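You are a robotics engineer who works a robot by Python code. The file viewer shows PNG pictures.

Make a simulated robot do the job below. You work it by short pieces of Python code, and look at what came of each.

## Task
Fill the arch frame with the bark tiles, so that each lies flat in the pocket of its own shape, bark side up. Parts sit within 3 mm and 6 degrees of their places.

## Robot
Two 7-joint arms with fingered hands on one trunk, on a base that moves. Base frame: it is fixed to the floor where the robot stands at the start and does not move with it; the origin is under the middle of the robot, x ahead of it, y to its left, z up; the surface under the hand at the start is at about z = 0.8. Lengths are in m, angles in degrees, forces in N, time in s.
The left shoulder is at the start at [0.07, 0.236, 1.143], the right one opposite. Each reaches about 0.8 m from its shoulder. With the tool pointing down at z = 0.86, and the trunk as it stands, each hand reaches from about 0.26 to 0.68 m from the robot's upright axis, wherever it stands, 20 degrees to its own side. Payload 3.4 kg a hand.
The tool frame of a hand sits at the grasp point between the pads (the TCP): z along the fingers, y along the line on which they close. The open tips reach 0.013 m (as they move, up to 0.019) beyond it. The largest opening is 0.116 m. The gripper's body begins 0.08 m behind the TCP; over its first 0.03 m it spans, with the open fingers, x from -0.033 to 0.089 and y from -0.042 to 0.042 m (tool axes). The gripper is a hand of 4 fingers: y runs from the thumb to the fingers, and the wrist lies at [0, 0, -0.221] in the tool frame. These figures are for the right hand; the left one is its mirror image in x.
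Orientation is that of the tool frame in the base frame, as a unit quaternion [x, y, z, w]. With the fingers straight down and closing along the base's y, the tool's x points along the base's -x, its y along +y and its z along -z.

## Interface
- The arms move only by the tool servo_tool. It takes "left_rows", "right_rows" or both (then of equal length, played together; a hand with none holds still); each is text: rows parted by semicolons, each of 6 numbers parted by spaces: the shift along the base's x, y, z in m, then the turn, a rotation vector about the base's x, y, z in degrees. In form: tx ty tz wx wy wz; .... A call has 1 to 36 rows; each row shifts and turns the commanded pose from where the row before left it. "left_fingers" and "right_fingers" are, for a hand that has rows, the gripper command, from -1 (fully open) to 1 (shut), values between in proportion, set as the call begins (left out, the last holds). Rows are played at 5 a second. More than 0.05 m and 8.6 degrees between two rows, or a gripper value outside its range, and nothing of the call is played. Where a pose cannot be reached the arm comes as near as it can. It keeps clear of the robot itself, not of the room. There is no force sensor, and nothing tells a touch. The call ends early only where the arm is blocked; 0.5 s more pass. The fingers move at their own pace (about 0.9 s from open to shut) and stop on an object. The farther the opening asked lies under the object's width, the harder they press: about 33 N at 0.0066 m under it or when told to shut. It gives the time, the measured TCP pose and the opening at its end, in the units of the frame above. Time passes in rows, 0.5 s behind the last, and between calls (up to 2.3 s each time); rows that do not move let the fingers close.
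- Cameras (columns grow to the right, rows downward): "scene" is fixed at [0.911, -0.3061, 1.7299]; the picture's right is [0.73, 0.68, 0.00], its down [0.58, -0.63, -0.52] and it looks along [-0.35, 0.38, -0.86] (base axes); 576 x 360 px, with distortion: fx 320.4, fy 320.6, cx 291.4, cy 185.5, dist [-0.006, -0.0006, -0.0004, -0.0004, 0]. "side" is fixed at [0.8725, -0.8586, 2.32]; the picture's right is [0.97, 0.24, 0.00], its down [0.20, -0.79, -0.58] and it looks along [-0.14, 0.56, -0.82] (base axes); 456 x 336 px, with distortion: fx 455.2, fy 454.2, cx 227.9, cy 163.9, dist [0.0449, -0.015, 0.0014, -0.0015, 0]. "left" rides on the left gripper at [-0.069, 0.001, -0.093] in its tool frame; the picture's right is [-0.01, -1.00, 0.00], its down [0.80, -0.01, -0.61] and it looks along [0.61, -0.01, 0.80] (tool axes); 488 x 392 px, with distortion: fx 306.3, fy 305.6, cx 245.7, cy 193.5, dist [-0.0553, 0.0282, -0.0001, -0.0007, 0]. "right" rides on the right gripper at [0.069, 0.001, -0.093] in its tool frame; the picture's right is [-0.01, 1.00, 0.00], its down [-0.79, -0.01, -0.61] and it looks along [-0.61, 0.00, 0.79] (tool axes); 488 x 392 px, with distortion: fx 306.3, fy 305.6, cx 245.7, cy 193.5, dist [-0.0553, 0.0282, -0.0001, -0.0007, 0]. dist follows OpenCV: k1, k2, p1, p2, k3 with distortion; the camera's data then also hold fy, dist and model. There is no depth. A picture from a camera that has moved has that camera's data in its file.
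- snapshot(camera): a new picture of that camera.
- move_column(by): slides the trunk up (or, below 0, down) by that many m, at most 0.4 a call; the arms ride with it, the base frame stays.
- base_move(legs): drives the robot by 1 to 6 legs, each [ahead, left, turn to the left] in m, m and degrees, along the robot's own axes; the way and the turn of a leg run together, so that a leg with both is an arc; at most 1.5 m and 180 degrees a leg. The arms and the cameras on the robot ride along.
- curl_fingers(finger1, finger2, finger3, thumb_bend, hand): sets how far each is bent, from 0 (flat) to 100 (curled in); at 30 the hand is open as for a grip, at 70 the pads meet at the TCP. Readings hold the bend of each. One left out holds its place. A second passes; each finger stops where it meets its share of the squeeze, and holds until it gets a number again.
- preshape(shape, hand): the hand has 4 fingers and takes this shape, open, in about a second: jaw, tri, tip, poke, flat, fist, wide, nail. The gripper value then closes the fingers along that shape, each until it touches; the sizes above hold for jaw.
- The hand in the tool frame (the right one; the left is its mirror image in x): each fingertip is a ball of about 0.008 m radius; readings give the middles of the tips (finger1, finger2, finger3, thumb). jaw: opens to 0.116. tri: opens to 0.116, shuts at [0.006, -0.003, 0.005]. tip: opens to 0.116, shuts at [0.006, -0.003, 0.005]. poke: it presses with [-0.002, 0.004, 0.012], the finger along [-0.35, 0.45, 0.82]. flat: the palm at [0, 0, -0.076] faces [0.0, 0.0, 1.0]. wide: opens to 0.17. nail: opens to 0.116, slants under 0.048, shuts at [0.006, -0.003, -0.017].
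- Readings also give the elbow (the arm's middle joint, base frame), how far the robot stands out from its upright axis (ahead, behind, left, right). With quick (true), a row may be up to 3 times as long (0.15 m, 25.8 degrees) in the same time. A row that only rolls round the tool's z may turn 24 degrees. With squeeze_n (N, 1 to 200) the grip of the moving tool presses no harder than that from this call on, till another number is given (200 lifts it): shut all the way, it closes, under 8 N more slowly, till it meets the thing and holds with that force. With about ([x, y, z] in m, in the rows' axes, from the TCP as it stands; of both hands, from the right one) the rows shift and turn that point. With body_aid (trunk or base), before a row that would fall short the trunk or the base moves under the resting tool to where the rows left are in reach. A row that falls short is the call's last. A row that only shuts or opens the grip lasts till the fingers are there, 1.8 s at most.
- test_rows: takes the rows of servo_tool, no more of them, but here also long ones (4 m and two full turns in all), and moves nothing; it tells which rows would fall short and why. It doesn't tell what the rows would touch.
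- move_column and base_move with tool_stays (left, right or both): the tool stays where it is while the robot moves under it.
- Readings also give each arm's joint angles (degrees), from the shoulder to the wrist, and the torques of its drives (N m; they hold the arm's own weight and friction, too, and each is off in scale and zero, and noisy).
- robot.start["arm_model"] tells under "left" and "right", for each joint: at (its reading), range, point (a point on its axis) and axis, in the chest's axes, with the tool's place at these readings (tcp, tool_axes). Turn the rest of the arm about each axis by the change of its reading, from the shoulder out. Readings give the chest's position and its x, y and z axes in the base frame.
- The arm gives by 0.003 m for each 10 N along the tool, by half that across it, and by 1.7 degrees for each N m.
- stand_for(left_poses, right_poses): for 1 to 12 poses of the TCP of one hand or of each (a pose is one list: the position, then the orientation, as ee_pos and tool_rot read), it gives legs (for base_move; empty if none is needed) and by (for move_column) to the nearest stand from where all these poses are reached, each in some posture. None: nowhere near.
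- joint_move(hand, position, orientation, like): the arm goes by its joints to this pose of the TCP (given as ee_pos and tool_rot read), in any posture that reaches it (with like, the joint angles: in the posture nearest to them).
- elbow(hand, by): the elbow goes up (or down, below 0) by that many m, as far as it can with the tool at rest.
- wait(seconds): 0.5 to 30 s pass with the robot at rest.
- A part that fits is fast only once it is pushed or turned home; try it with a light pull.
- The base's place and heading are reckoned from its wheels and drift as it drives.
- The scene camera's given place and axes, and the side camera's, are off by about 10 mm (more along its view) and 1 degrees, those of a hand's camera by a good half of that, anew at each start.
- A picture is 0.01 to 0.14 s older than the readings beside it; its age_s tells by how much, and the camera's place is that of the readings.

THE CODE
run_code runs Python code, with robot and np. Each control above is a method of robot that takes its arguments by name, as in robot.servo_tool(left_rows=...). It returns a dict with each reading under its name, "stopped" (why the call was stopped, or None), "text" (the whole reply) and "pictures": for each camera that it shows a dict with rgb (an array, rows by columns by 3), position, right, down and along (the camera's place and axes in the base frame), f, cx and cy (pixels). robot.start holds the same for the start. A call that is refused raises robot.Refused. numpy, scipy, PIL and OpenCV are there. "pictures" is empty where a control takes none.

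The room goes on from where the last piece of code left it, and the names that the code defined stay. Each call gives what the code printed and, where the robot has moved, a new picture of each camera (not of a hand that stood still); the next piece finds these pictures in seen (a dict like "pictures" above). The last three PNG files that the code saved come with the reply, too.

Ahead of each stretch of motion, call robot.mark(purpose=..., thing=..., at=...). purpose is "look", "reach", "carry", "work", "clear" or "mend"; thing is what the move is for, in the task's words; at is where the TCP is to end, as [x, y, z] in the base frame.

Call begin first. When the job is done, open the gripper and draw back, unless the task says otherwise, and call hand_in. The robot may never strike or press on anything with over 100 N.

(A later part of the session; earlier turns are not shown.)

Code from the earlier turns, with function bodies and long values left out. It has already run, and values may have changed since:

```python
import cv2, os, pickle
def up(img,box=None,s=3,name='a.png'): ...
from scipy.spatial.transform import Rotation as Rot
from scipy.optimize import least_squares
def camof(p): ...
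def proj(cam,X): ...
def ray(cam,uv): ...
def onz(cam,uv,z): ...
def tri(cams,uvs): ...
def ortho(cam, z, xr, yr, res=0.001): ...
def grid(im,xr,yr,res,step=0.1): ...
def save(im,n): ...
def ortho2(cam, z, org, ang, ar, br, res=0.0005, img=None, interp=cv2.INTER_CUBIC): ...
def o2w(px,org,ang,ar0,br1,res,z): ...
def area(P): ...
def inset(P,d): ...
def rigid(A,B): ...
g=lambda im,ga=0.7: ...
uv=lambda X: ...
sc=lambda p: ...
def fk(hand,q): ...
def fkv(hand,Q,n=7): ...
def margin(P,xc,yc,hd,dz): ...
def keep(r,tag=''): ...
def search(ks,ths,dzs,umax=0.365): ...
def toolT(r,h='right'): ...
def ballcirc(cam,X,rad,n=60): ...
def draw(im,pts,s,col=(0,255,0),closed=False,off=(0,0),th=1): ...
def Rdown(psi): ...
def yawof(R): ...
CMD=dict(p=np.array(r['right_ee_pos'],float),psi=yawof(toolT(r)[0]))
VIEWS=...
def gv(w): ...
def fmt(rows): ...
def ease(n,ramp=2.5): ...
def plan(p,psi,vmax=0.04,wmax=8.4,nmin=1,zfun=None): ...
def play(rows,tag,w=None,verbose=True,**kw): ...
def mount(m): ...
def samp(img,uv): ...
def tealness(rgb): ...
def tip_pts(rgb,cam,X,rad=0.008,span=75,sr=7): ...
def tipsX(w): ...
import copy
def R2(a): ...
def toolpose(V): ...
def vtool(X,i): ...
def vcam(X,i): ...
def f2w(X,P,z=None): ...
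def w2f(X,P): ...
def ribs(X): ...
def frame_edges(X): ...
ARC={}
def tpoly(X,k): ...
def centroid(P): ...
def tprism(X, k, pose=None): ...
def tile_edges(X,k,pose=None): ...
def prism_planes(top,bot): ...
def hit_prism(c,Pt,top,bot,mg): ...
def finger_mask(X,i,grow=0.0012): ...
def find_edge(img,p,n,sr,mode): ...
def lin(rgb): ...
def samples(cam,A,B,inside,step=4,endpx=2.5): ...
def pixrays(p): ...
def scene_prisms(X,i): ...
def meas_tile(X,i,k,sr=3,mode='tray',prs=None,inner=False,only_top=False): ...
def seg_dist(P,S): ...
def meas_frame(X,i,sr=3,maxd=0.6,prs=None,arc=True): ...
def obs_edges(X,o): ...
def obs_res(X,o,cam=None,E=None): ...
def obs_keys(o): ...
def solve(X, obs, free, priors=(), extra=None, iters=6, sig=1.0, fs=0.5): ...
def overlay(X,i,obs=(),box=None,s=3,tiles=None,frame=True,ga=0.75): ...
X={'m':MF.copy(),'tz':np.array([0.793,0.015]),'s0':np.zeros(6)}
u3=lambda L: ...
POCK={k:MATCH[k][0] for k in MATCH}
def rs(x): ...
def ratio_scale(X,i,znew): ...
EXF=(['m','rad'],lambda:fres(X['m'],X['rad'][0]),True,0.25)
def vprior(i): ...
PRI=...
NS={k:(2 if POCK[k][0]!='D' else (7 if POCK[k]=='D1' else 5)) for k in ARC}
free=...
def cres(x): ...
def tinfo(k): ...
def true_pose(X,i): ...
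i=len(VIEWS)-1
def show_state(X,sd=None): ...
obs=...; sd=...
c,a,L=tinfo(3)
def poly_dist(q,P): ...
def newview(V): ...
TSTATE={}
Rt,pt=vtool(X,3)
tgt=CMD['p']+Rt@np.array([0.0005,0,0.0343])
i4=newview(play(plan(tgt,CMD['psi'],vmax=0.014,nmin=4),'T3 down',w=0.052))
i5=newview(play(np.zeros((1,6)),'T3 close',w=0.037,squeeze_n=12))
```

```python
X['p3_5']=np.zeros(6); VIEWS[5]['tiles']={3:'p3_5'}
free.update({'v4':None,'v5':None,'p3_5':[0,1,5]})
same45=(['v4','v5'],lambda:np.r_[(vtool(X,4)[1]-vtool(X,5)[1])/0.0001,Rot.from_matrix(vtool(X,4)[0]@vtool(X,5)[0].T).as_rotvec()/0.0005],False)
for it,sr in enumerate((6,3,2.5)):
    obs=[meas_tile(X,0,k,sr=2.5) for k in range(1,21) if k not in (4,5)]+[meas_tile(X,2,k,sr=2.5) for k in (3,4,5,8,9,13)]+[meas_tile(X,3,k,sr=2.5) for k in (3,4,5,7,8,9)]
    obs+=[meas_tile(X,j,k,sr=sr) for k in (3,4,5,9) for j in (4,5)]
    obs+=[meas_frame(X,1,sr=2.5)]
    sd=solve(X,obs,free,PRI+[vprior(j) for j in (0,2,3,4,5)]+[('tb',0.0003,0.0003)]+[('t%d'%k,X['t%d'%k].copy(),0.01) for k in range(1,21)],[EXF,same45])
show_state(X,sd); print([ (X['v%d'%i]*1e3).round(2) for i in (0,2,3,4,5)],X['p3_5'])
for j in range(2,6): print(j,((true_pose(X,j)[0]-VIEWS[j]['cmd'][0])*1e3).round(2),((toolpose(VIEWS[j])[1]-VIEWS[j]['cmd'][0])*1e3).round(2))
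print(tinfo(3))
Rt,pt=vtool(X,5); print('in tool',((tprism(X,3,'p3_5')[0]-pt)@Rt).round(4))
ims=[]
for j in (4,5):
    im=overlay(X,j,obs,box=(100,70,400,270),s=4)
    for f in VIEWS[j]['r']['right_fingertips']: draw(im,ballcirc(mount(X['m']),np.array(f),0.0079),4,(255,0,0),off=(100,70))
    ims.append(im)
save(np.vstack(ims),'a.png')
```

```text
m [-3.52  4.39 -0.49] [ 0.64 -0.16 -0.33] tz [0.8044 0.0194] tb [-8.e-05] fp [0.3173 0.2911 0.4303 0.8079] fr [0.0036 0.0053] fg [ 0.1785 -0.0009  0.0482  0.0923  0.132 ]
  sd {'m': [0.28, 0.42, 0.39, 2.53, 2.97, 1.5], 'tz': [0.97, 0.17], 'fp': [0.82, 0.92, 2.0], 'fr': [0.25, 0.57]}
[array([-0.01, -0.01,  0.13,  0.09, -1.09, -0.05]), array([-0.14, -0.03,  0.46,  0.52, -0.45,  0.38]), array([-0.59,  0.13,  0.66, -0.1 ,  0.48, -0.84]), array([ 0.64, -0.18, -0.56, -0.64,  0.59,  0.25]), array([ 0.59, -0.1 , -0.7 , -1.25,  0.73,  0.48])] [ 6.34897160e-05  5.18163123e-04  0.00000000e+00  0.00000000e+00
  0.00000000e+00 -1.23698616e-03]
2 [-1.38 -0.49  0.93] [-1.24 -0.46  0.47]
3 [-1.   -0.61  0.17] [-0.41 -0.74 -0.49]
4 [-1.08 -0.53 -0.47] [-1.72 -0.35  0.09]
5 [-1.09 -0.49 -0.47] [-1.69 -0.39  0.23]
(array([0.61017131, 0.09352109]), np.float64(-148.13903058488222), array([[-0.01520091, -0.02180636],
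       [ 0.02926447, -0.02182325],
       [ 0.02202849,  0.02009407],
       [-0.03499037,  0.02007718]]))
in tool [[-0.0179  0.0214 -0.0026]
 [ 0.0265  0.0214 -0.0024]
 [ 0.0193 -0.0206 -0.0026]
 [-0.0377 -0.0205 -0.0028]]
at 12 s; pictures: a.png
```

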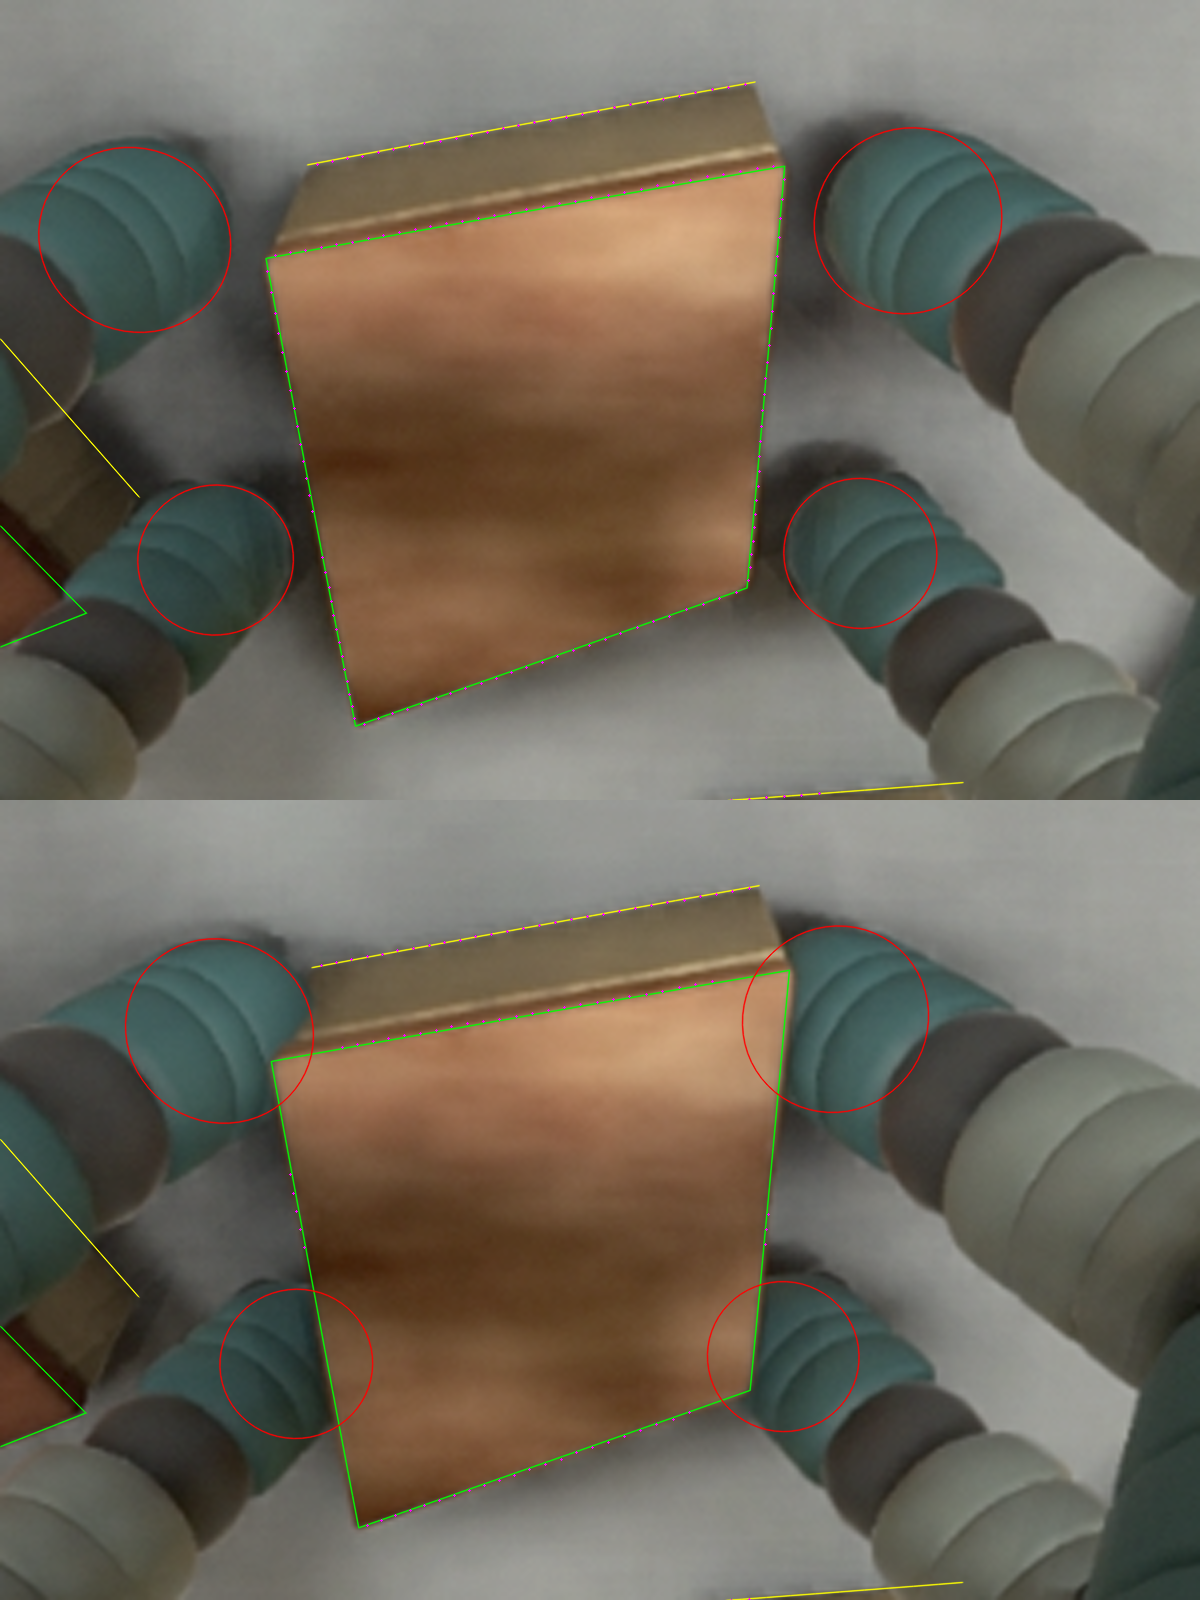

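```python
src2=r'''
def pocket(X,nm):
    R,cy,y1,y2,y3=X['fg']; ys=[0,y1,y2,y3,R+cy]; j='ABCD'.index(nm[0]); q=int(nm[1])-1; d=X['d'+nm[0]].reshape(-1,2)
    hx=lambda y:np.sqrt(max(R*R-(y-cy)**2,1e-8))
    if j==3:
        tp=(d[0,1],ys[4]); b=(d[0,0],y3); dirv=np.subtract(tp,b); dirv/=np.linalg.norm(dirv); bb=np.array(b)-[0,cy]
        t=-bb@dirv+np.sqrt((bb@dirv)**2-bb@bb+R*R); tp=np.array(b)+t*dirv
        return np.array([(-hx(y3),y3),b,tp]) if q==0 else np.array([b,(hx(y3),y3),tp])
    l=(-hx(ys[j]),-hx(ys[j+1])) if q==0 else d[q-1]; r=(hx(ys[j]),hx(ys[j+1])) if q==len(d) else d[q]
    return np.array([(l[0],ys[j]),(r[0],ys[j]),(r[1],ys[j+1]),(l[1],ys[j+1])])
def clearances(X,k,Pf):
    # Pf: the tile's corners in frame axes; distance of both ends of each edge to the rib's face
    Q=pocket(X,POCK[k]); n=len(Q); out=[]
    for j in range(n):
        ends=Pf[[j,(j+1)%n]]
        if ARC.get(k)==j: out.append(X['fg'][0]-np.hypot(ends[:,0],ends[:,1]-X['fg'][1]))
        else:
            e=Q[(j+1)%n]-Q[j]; e/=np.linalg.norm(e); out.append((ends-Q[j])@np.array([-e[1],e[0]]))
    return np.array(out)-X['fr'][0]/2
def seat(X,k,P):
    # rigid move (in frame axes) of corner set P that evens out the clearance: returns the moved corners, angle, shift
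    Q=pocket(X,POCK[k]); a0=np.radians(rigid(P,Q)[0]); c=P.mean(0)
    mv=lambda x:(P-c)@R2(x[2]).T+x[:2]
    def rs(x):
        cl=clearances(X,k,mv(x)).ravel(); return cl-x[3]
    s=least_squares(rs,np.r_[Q.mean(0),a0,0.001],x_scale=[1e-3,1e-3,0.03,1e-3]); return mv(s.x),s.x[2]
def corners3(X,k,pose=None,level='bot'):
    top,bot=tprism(X,k,pose); L=bot if level=='bot' else top
    if k in ARC: j=ARC[k]; L=np.vstack([L[:j+1],L[j+NS[k]:]])
    return L
def sm(x): x=np.clip(x,0,1); return x*x*(3-2*x)
def arc_rows(p,psi,zc,t0=1.5,t1=0.0,vmax=0.046,wmax=8.5,tup=3.5,tdn=3.5):
    p=np.array(p,float)
    for n in range(4,37):
        t=np.arange(n+1.); tt=np.linspace(t0,n-t1,400); v=np.minimum(1,np.minimum(tt-t0,n-t1-tt)/2.0); h=np.interp(t,tt,np.cumsum(v)/v.sum()); h[t<=t0]=0; h[-1]=1
        P=CMD['p']+h[:,None]*(p-CMD['p']); P[:,2]=CMD['p'][2]+(zc-CMD['p'][2])*sm(t/min(tup,n))+(p[2]-zc)*sm((t-(n-min(tdn,n)))/min(tdn,n))
        d=np.diff(P,axis=0); w=np.diff(h)*(psi-CMD['psi'])
        if np.linalg.norm(d,axis=1).max()<=vmax and np.abs(w).max()<=wmax: break
    return np.c_[d,np.zeros((n,2)),w]
def place_cmd(X,k,i,psi_hint):
    # from view i (tile in hand): the move of the tool that brings the tile's underside over its pocket
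    Rt,pt=vtool(X,i); B=corners3(X,k,VIEWS[i]['tiles'][k]); Pf=w2f(X,B); Qf,a=seat(X,k,Pf)
    a=np.degrees(a); a+=360*np.round((psi_hint-(VIEWS[i]['cmd'][1]+a))/360)
    Qw=f2w(X,Qf,0.0); xy=Qw[:,:2].mean(0)+R2(np.radians(a))@(pt[:2]-B[:,:2].mean(0))
    return np.r_[xy-pt[:2],X['fp'][3]-B[:,2].mean()],a,clearances(X,k,Qf),clearances(X,k,Pf)
def check(rows):
    t=robot.test_rows(right_rows=fmt(rows))['text']
    if 'every row is in reach' not in t: raise RuntimeError(t)
    return rows
'''
exec(src2)
X['fp'][3]=0.8079
d,a,cl,_=place_cmd(X,3,5,114.5); print(d,a,(cl*1e3).round(1))
tgt=CMD['p']+d; tgt[2]=0.882
rows=check(arc_rows(tgt,CMD['psi']+a,0.882)); print(len(rows),tgt)
robot.mark(purpose='carry',thing='bark tile for the third pocket of the bottom row',at=(CMD['p']+d).round(3).tolist())
i6=newview(play(rows,'T3 over'))
save(overlay(X,i6,tiles=[]),'a.png')
```

```text
[-0.29084549  0.25780127  0.00347623] 82.88894289718812 [[1.3 1.3]
 [1.3 1.5]
 [1.3 1.4]
 [1.5 1.3]]
14 [0.317898   0.35127847 0.882     ]
6 T3 over t 16.0 stopped None cmd [0.3179 0.3513 0.882 ] 114.44 | ee-cmd mm [-2.2  0.   0.1] rot [-0.03 -0.25 -0.1 ] w 0.039 q [84.8, 27.3, -90.0, 91.1, 85.0, -87.7, -86.1]
at 16 s; pictures: scene, right, side, a.png
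```

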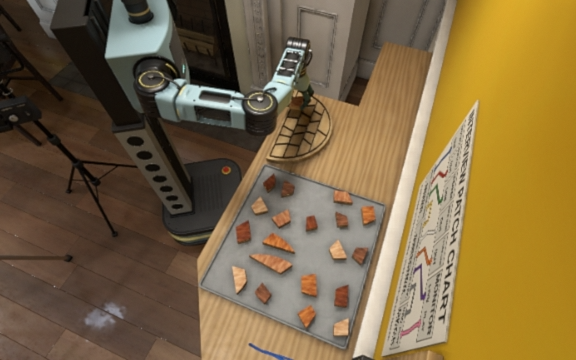

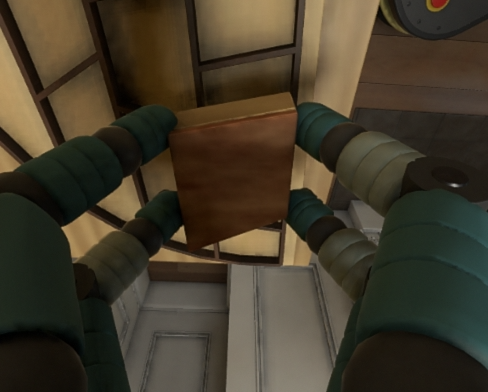

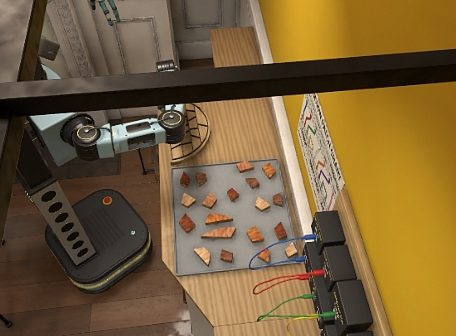

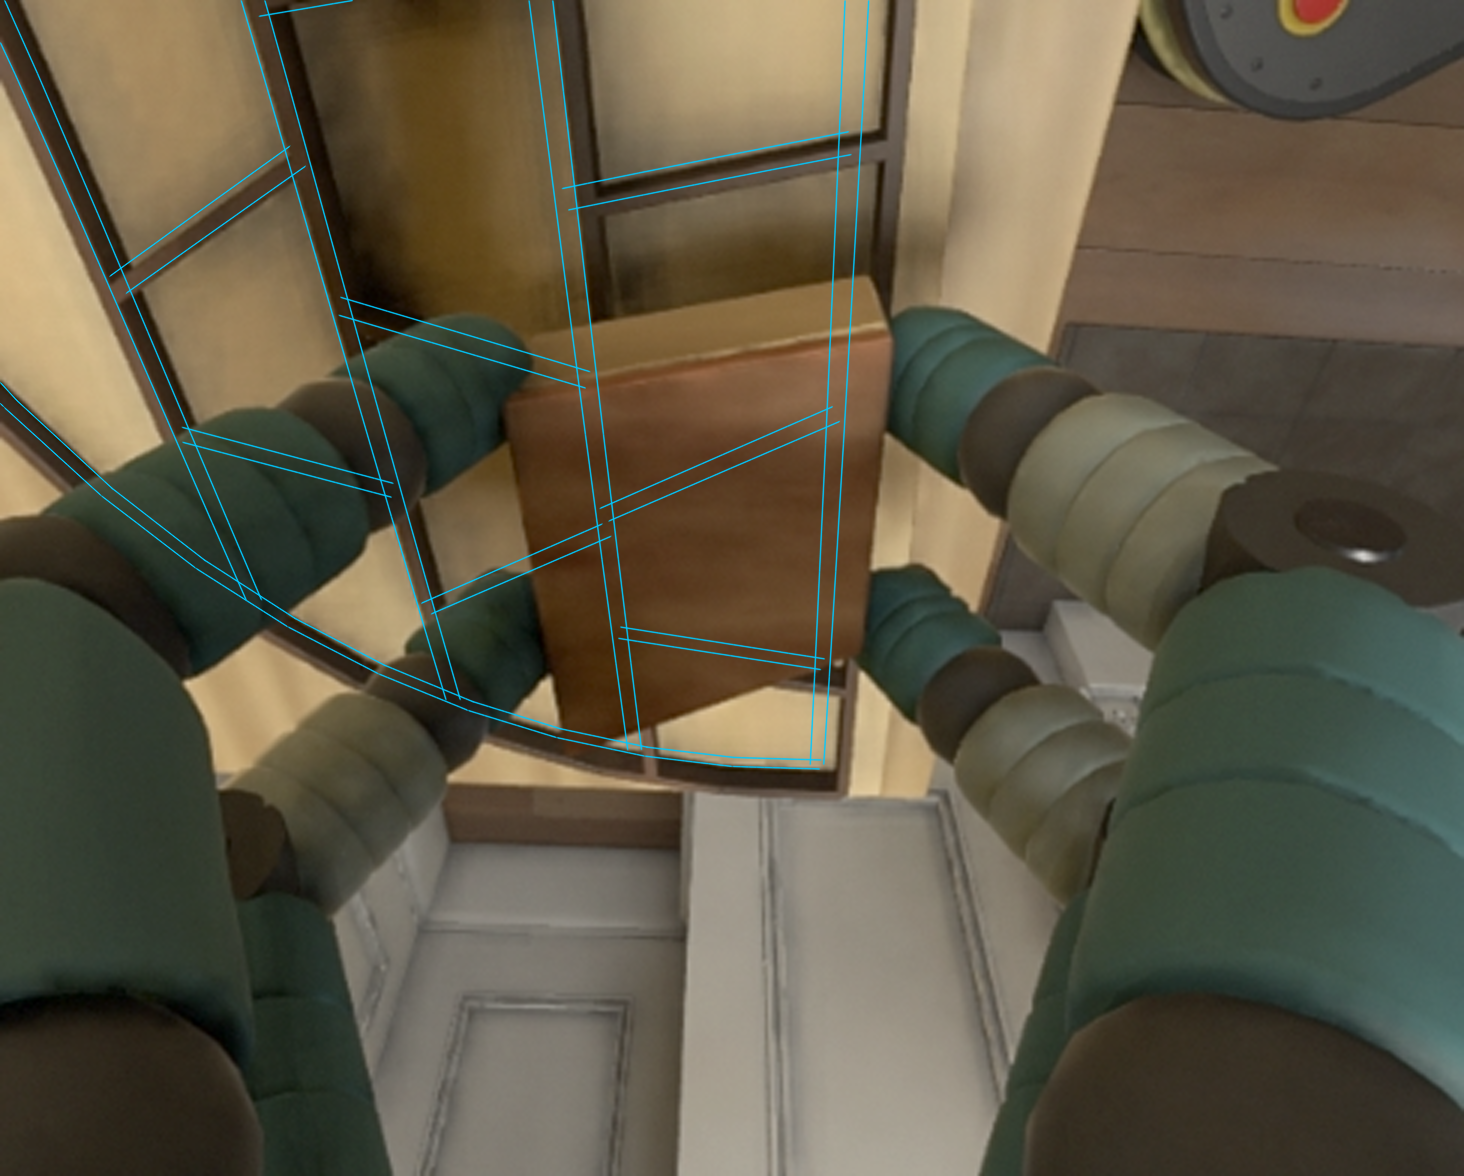

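```python
def scale_frame(X,i,dz):
    c=vcam(X,i)['c']; zo=X['fp'][3]+X['fr'][1]; s=(c[2]-zo-dz)/(c[2]-zo)
    X['fp'][:2]=c[:2]+(X['fp'][:2]-c[:2])*s; X['fp'][3]+=dz
    for k in ('fg','dA','dB','dC','dD'): X[k]*=s
Xb=copy.deepcopy(X)
pj6=u3([(895,148),(588,210),(118,296),(843,790),(650,777)])
def rs(x):
    Y=copy.deepcopy(Xb); scale_frame(Y,1,x[0]); Y['fp'][:3]+=x[1:4]
    A=pocket(Y,'A3');Cc=pocket(Y,'C2');A1=pocket(Y,'A1')
    return (proj(vcam(Y,6),f2w(Y,np.array([A[1],A[2],Cc[2],A1[0],A1[3]]),Y['fr'][1]))-pj6).ravel()
s=least_squares(rs,np.zeros(4),x_scale=1e-2); print(s.x,rs(s.x).round(1))
scale_frame(X,1,s.x[0]); X['fp'][:3]+=s.x[1:4]
X['v1'][:2]=s.x[1:3]
# the held tile rides with the tool
def ride(X,k,i_from,i_to):
    Ra,pa=vtool(X,i_from);Rb,pb=vtool(X,i_to); d=X[VIEWS[i_from]['tiles'][k]]
    P=tpoly(X,k); c=np.r_[centroid(P),X['tz'][0]+X['tz'][1]/2]; D=Rb@Ra.T
    return np.r_[D@(c+d[:3]-pa)+pb-c,Rot.from_matrix(D@Rot.from_rotvec(d[3:]).as_matrix()).as_rotvec()]
X['p3_6']=ride(X,3,5,6); VIEWS[6]['tiles']={3:'p3_6'}
save(overlay(X,6,box=(0,0,330,280),s=4.5),'a.png'); save(overlay(X,0,box=(408,0,488,120),s=8),'b.png')
```

```text
[ 0.01726347  0.0006037  -0.00060724 -0.00094221] [-0.5  0.5  0.9 -0.7 -0.6  0.3 -0.6  0.2  0.9 -0.4]
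at 16 s; pictures: a.png, b.png
```

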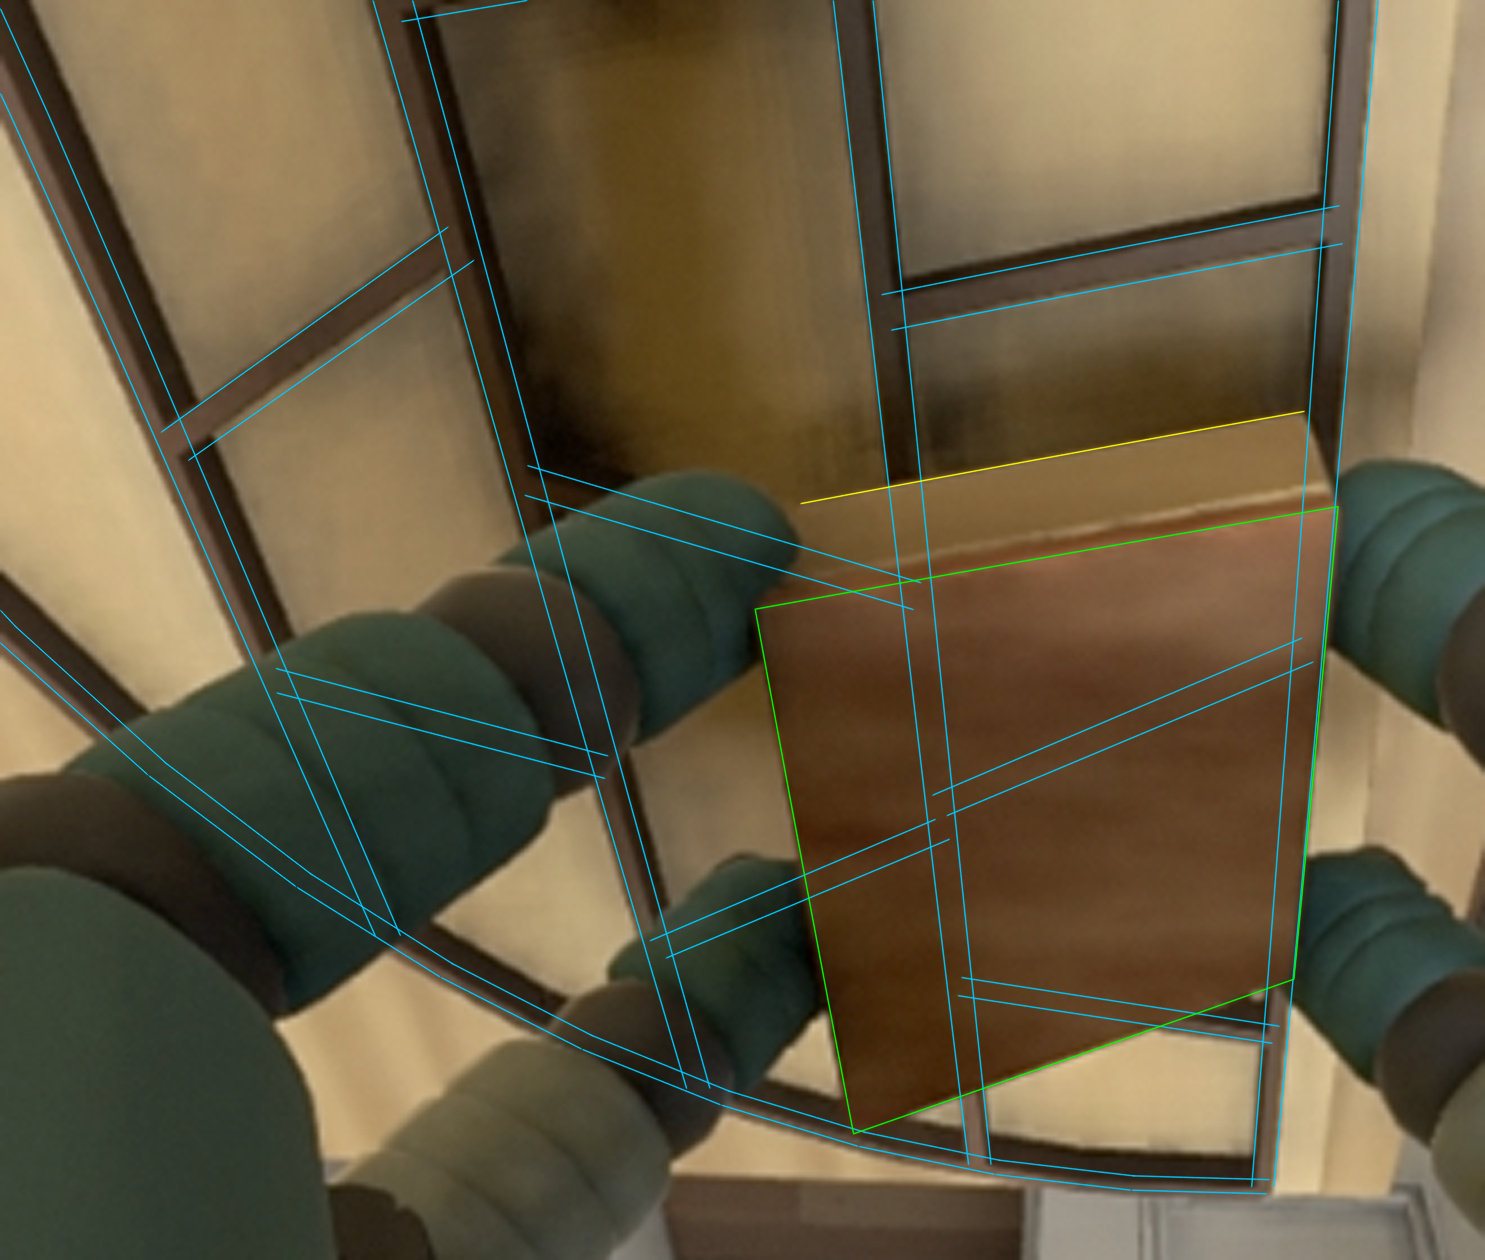

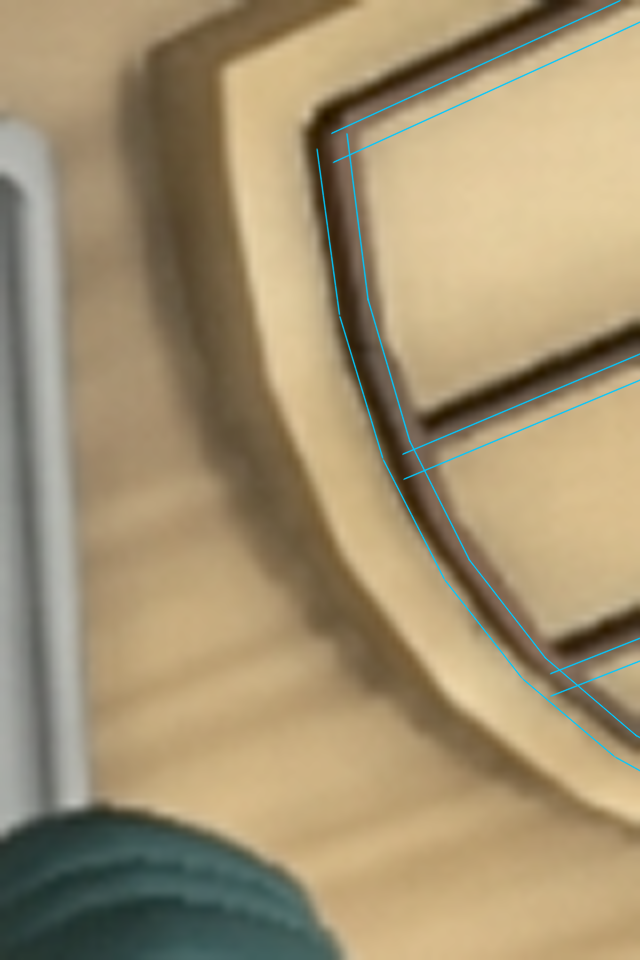

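```python
X['v1'][:]=0; X['fr'][:]=[0.0032,0.005]
Xs=copy.deepcopy(X); X['v1'][:2]=s.x[1:3]
free.update({'v1':None,'v6':None,'fp':None,'fg':None})
def cmdprior(i):
    def f():
        Rt,pt=vtool(X,i); p,psi=VIEWS[i]['cmd']
        return np.r_[(pt-p-X['co%d'%VIEWS[i]['stand']][:3])/0.0007,(Rot.from_matrix(Rt@Rdown(psi).T).as_rotvec()-X['co%d'%VIEWS[i]['stand']][3:])/0.002]
    return (['v%d'%i,'co%d'%VIEWS[i]['stand'],'s%d'%VIEWS[i]['stand']],f,False)
X['co1']=np.zeros(6); free['co1']=None
for it,sr in enumerate((5,3,2.5,2.5)):
    obs=[meas_tile(X,0,k,sr=2.5) for k in range(1,21) if k not in (4,5)]+[meas_tile(X,2,k,sr=2.5) for k in (3,4,5,8,9,13)]+[meas_tile(X,3,k,sr=2.5) for k in (3,4,5,7,8,9)]
    obs+=[meas_tile(X,j,k,sr=2.5) for k in (3,4,5,9) for j in (4,5)]
    obs+=[meas_frame(X,1,sr=2.5),meas_frame(X,6,sr=sr),meas_frame(X,0,sr=min(sr,3.5))]
    sd=solve(X,obs,free,PRI+[vprior(j) for j in range(7)]+[('tb',0.0003,0.0003)]+[('t%d'%k,X['t%d'%k].copy(),0.01) for k in range(1,21)],[EXF,same45]+[cmdprior(j) for j in range(2,7)])
    X['p3_6']=ride(X,3,5,6)
show_state(X,sd); print([ (X['v%d'%i]*1e3).round(2).tolist() for i in range(7)],X['co1'])
print(tinfo(3))
Rt,pt=vtool(X,5); print('in tool',((tprism(X,3,'p3_5')[0]-pt)@Rt).round(4))
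d,a,cl,cl0=place_cmd(X,3,6,114.5); print(d,a,(cl*1e3).round(1),(cl0*1e3).round(1))
save(overlay(X,6,obs,box=(0,0,330,280),s=4.5),'a.png'); save(overlay(X,0,obs,box=(408,0,488,120),s=8),'b.png')
```

```text
m [-3.9   4.62 -0.32] [ 0.5  -0.05 -0.35] tz [0.8058 0.0192] tb [-3.e-05] fp [0.3135 0.2875 0.4289 0.8252] fr [0.003  0.0068] fg [ 0.1692 -0.0004  0.0458  0.0876  0.1254]
  sd {'m': [0.23, 0.32, 0.38, 1.68, 2.19, 1.41], 'tz': [0.85, 0.15], 'fp': [0.58, 0.72, 2.07, 0.94], 'fr': [0.09, 0.2]}
[[-0.0, -0.0, -0.23, 0.17, -0.4, -0.06], [0.63, -0.0, 0.16, 0.54, 0.03, -0.52], [-0.13, 0.11, -0.21, 0.57, -0.77, 1.12], [-0.74, 0.13, 0.86, -0.22, -0.14, -1.29], [0.44, -0.26, 0.0, -0.76, -0.46, -0.5], [0.4, -0.16, -0.14, -1.39, -0.31, -0.29], [-0.48, 0.13, -0.44, 0.62, 1.72, 0.64]] [-0.00137535 -0.00055215  0.00023394 -0.00064481  0.00288108  0.00139329]
(array([0.60949281, 0.09321924]), np.float64(-148.24968303336516), array([[-0.01504306, -0.02163639],
       [ 0.0290173 , -0.0216721 ],
       [ 0.0218151 ,  0.01995145],
       [-0.03470659,  0.01991574]]))
in tool [[-0.0173  0.0212 -0.0032]
 [ 0.0268  0.0213 -0.003 ]
 [ 0.0196 -0.0203 -0.0031]
 [-0.0369 -0.0203 -0.0033]]
[-0.00309486 -0.00589791 -0.0411676 ] 0.19310731850628374 [[0.6 0.6]
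 [0.6 0.7]
 [0.6 0.7]
 [0.7 0.6]] [[ 6.   5.8]
 [ 3.8  3.7]
 [-4.6 -4.7]
 [-0.6 -0.9]]
at 16 s; pictures: a.png, b.png
```

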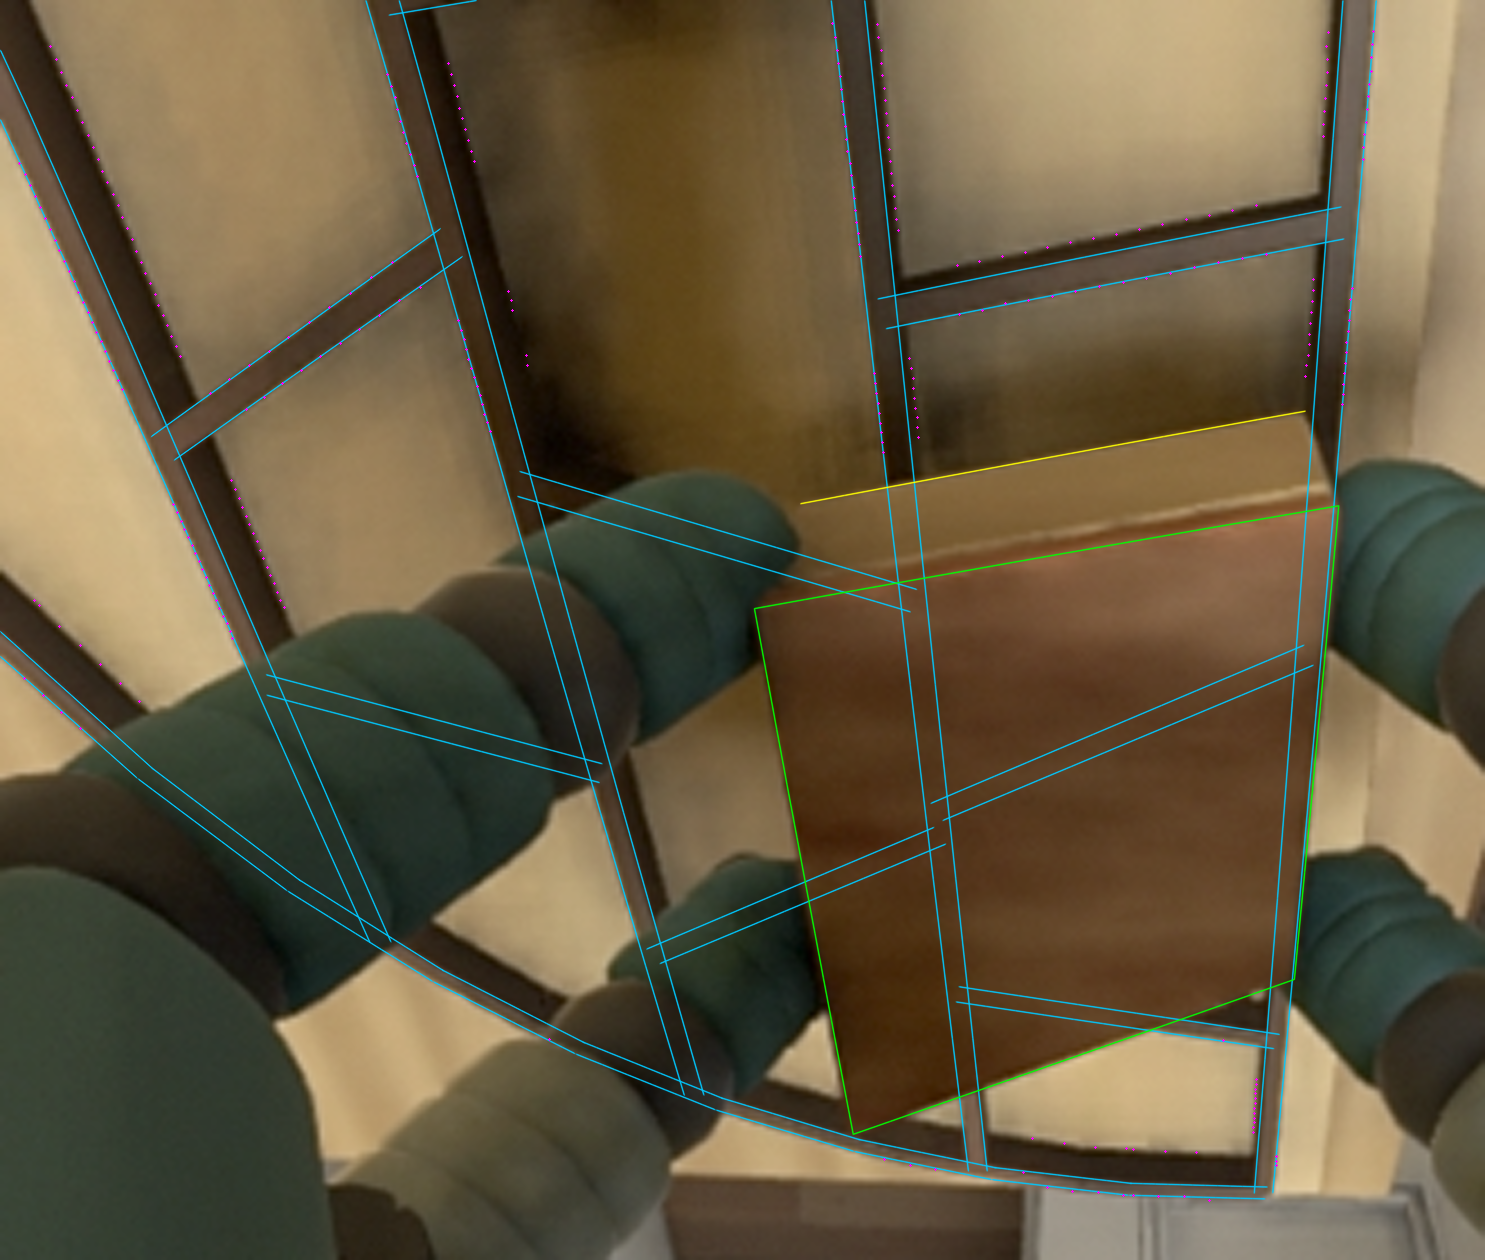

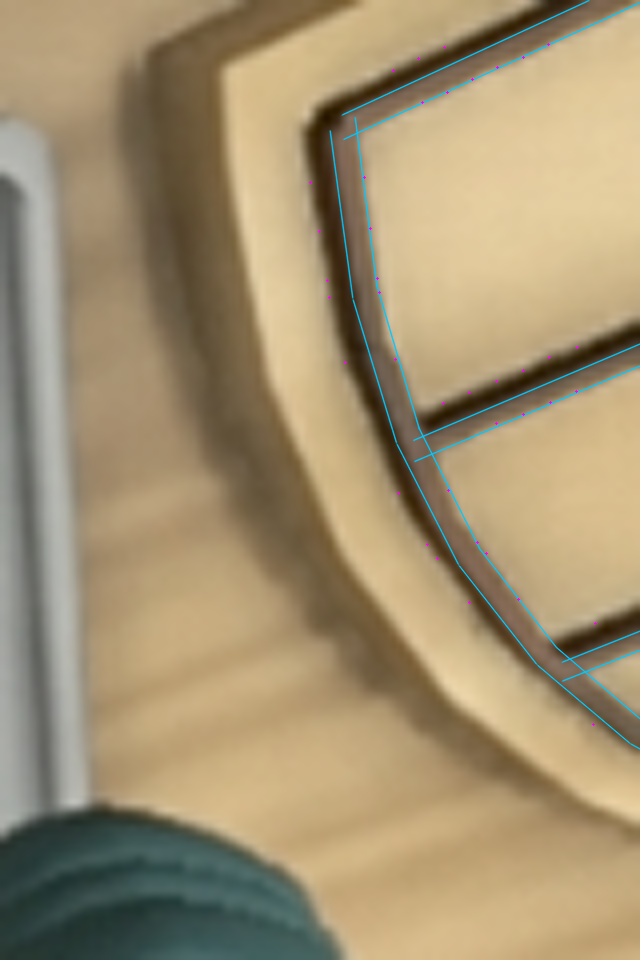

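```python
tgt=CMD['p']+d+[0,0,0.012]
i7=newview(play(plan(tgt,CMD['psi']+a,vmax=0.012,nmin=3),'T3 hover'))
X['p3_7']=ride(X,3,5,7); VIEWS[7]['tiles']={3:'p3_7'}
free['v7']=None
for it,sr in enumerate((5,3,2.5)):
    obs=[meas_tile(X,0,k,sr=2.5) for k in range(1,21) if k not in (4,5)]+[meas_tile(X,2,k,sr=2.5) for k in (3,4,5,8,9,13)]+[meas_tile(X,3,k,sr=2.5) for k in (3,4,5,7,8,9)]
    obs+=[meas_tile(X,j,k,sr=2.5) for k in (3,4,5,9) for j in (4,5)]
    obs+=[meas_frame(X,1,sr=2.5),meas_frame(X,6,sr=2.5),meas_frame(X,0,sr=2.5),meas_frame(X,7,sr=sr)]
    sd=solve(X,obs,free,PRI+[vprior(j) for j in range(8)]+[('tb',0.0003,0.0003)]+[('t%d'%k,X['t%d'%k].copy(),0.01) for k in range(1,21)],[EXF,same45]+[cmdprior(j) for j in range(2,8)])
    X['p3_6']=ride(X,3,5,6);X['p3_7']=ride(X,3,5,7)
show_state(X,sd); print([ (X['v%d'%i]*1e3).round(2).tolist() for i in range(8)],X['co1'])
d,a,cl,cl0=place_cmd(X,3,7,114.5); print(d,a,(cl*1e3).round(1),(cl0*1e3).round(1))
save(overlay(X,7,obs,box=(0,0,340,310),s=4),'a.png'); up(g(VIEWS[7]['cam']['rgb']),(140,40,340,160),7,'b.png')
```

```text
7 T3 hover t 17.1 stopped None cmd [0.3148 0.3454 0.8528] 114.63 | ee-cmd mm [-1.3 -2.9  0.6] rot [-0.12 -0.19 -0.3 ] w 0.039 q [81.9, 28.0, -91.5, 92.2, 82.3, -85.0, -85.4]
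m [-3.92  4.48 -0.39] [ 0.47 -0.11 -0.37] tz [0.8059 0.0192] tb [-2.e-05] fp [0.3133 0.2879 0.4298 0.8249] fr [0.003 0.007] fg [ 0.1694 -0.0005  0.0459  0.0877  0.1255]
  sd {'m': [0.21, 0.3, 0.37, 1.43, 2.04, 1.4], 'tz': [0.83, 0.15], 'fp': [0.49, 0.59, 1.88, 0.79], 'fr': [0.05, 0.13]}
[[-0.0, -0.0, -0.2, 0.25, -0.37, -0.07], [0.56, 0.25, 0.36, 0.6, -0.33, 0.02], [-0.08, 0.02, -0.16, 0.47, -1.22, 0.58], [-0.73, 0.06, 0.92, -0.32, -0.62, -1.81], [0.44, -0.31, 0.08, -0.9, -1.0, -0.98], [0.39, -0.21, -0.06, -1.52, -0.85, -0.77], [-0.66, 0.51, -0.48, 0.97, 1.44, 0.79], [0.11, -0.29, -0.46, -0.41, 2.51, 1.36]] [-0.00131569 -0.00068502  0.00035566 -0.00086222  0.00189871  0.00039319]
[-0.00116103  0.00126718 -0.01275013] 0.21854701098858775 [[0.7 0.7]
 [0.7 0.7]
 [0.6 0.7]
 [0.7 0.7]] [[ 1.3  1.1]
 [-0.9 -1. ]
 [ 0.2  0. ]
 [ 2.6  2.3]]
at 17 s; pictures: scene, right, side, a.png, b.png
```

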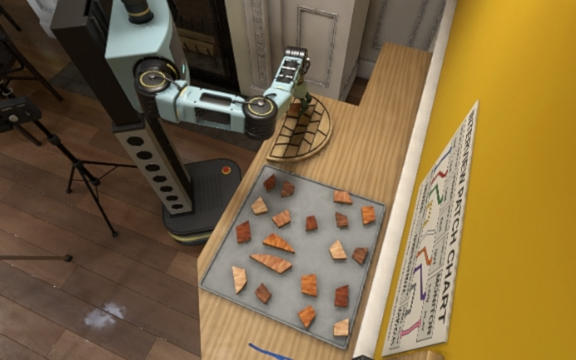

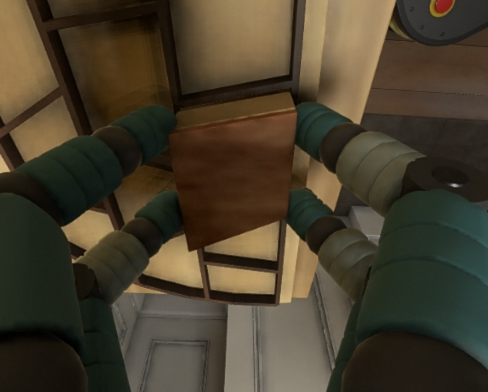

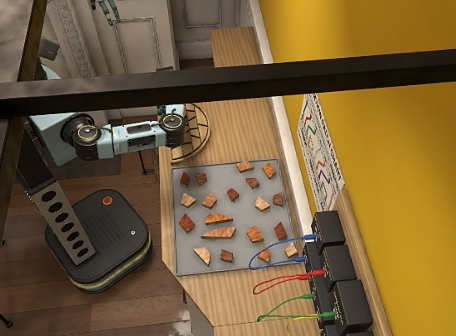

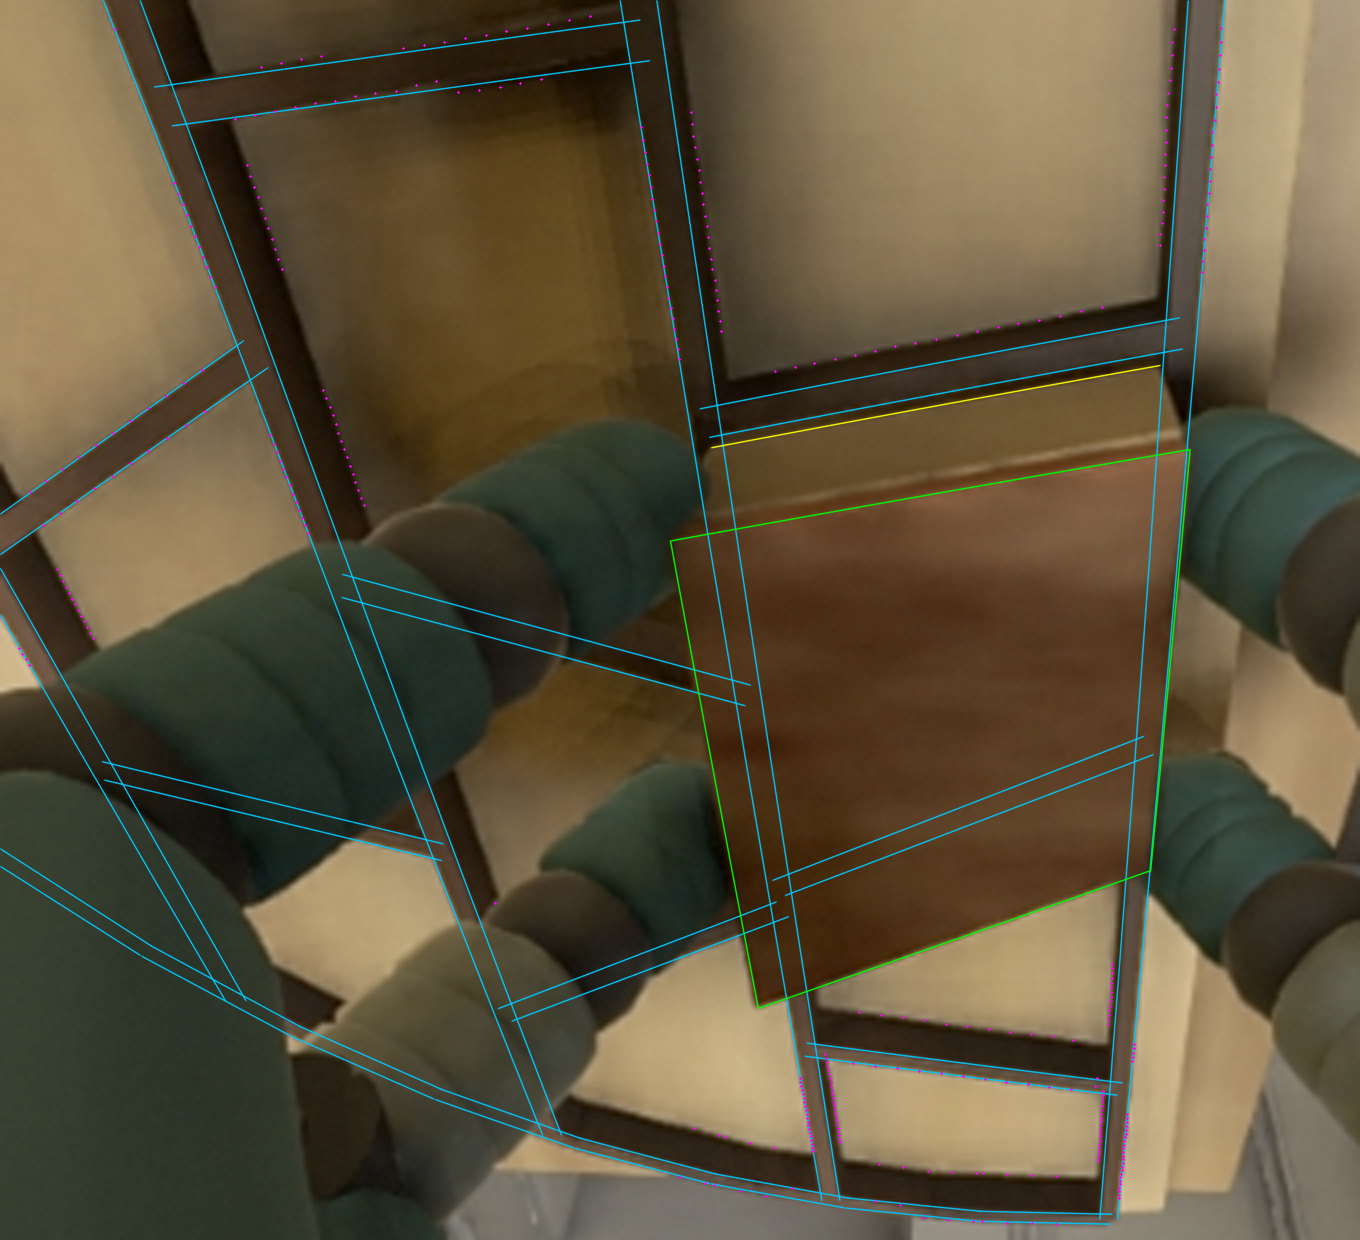

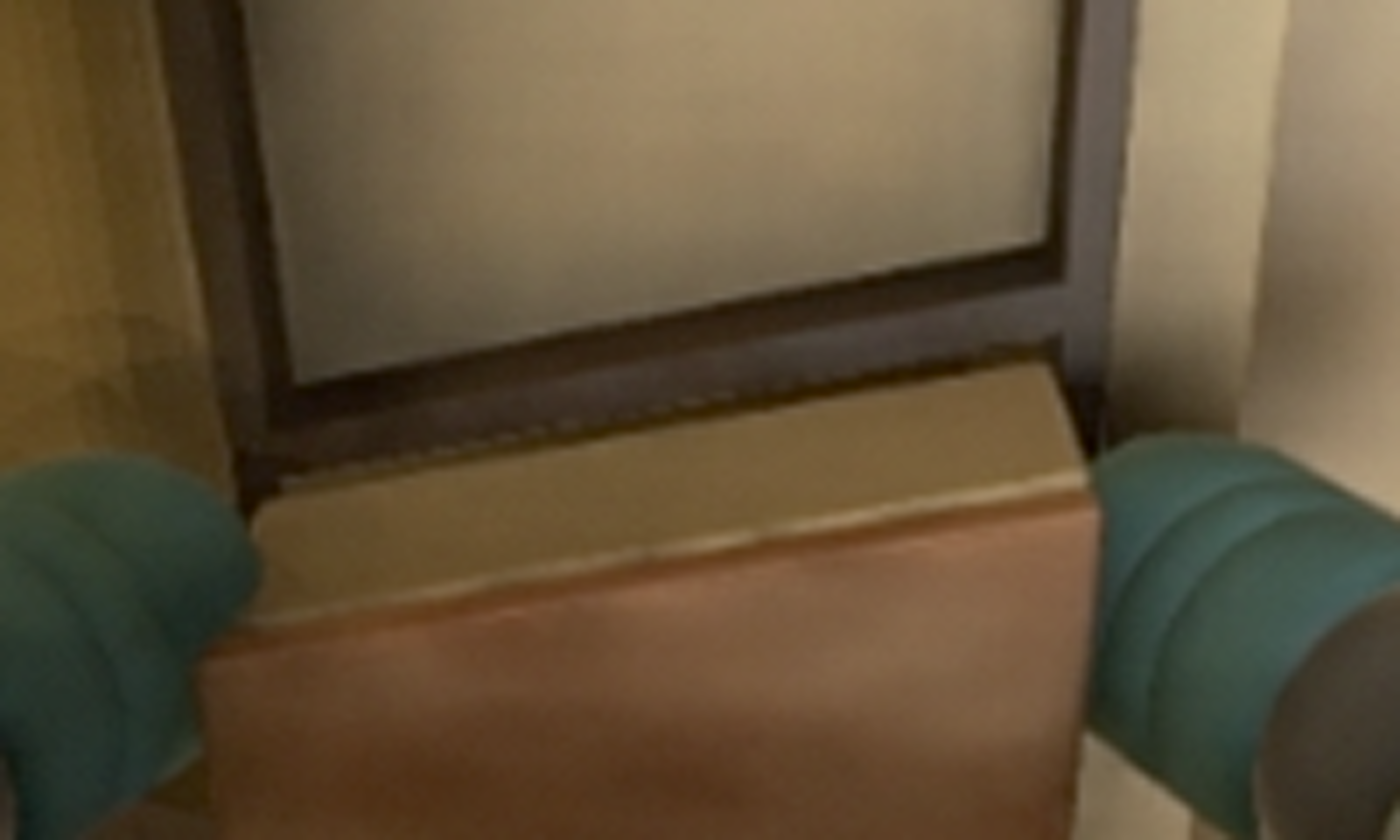

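```python
def errs(js):
    for j in js:
        V=VIEWS[j]; Rt,pt=vtool(X,j); Rr,pr=toolpose(V); Re,pe=toolT(V['r']); p,psi=V['cmd']
        rv=lambda R:Rot.from_matrix(R@Rdown(psi).T).as_rotvec(degrees=True).round(2)
        print(j,V['tag'],'fit',((pt-p)*1e3).round(2),rv(Rt),'cam',((pr-p)*1e3).round(2),rv(Rr),'ee',((pe-p)*1e3).round(1),V['r']['chest position'])
errs(range(2,8))
for j in range(2,8):
    r_=VIEWS[j]['r']; p,R,_,_=fk('right',r_['right_joint angles']); A=np.array(r_['chest axes']).T
    print(j,((A@p+np.array(r_['chest position'])-VIEWS[j]['cmd'][0])*1e3).round(1),r_['right_joint angles'],r_['right_joint torques'])
```

```text
2 T3 high fit [-1.33 -0.45  0.31] [-0.05  0.21 -0.15] cam [-1.24 -0.46  0.47] [-0.08  0.28 -0.18] ee [-0.9 -1.4  1. ] [-0.0297, 0.0017, 1.145]
3 T3 pre fit [-1.15 -0.68  0.43] [-0.04  0.14  0.12] cam [-0.41 -0.74 -0.49] [-0.02  0.17  0.22] ee [-1.6 -0.6  0.8] [-0.0298, 0.0016, 1.145]
4 T3 down fit [-1.28 -0.66  0.16] [-0.01  0.17  0.14] cam [-1.72 -0.35  0.09] [0.04 0.23 0.2 ] ee [-0.9 -1.5  1.3] [-0.0296, 0.0017, 1.145]
5 T3 close fit [-1.29 -0.61  0.17] [-0.01  0.16  0.15] cam [-1.69 -0.39  0.23] [0.08 0.21 0.19] ee [-0.9 -1.4  1.3] [-0.0297, 0.0017, 1.145]
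6 T3 over fit [-1.97 -0.26  0.33] [-0.09  0.01  0.03] cam [-1.31 -0.77  0.81] [-0.14 -0.07 -0.02] ee [-2.2  0.   0.1] [-0.0284, 0.0024, 1.1433]
7 T3 hover fit [-0.88 -1.46  0.73] [-0.11 -0.04 -0.16] cam [-0.99 -1.16  1.19] [-0.08 -0.19 -0.24] ee [-1.3 -2.9  0.6] [-0.0284, 0.0024, 1.1433]
2 [-3.2 -2.7  2.1] [86.9, 80.3, -85.0, 93.7, 89.6, -92.0, -55.8] [10.06, 0.87, 10.24, -1.49, -0.1, -0.01, 0.02]
3 [-3.1 -2.6  1.9] [78.6, 79.0, -88.2, 91.2, 87.6, -80.6, -55.2] [9.72, 2.34, 9.82, -1.54, -0.13, 0.14, 0.12]
4 [-3.4 -2.6  1.7] [74.8, 77.6, -89.6, 89.5, 86.8, -75.5, -55.2] [9.95, 3.25, 8.84, -1.53, -0.21, 0.1, 0.09]
5 [-3.5 -2.6  1.7] [74.8, 77.6, -89.6, 89.5, 86.8, -75.5, -55.2] [10.62, 2.74, 9.61, -1.7, -0.06, 0.03, 0.07]
6 [-1.3 -3.4  2.2] [84.8, 27.3, -90.0, 91.1, 85.0, -87.7, -86.1] [16.4, -0.08, 9.75, -0.94, -0.07, 0.06, 0.05]
7 [-0.5 -4.2  2.3] [81.9, 28.0, -91.5, 92.2, 82.3, -85.0, -85.4] [16.44, -0.29, 9.41, -0.91, -0.18, 0.05, 0.05]
at 17 s; pictures: none, as the robot has not moved
```

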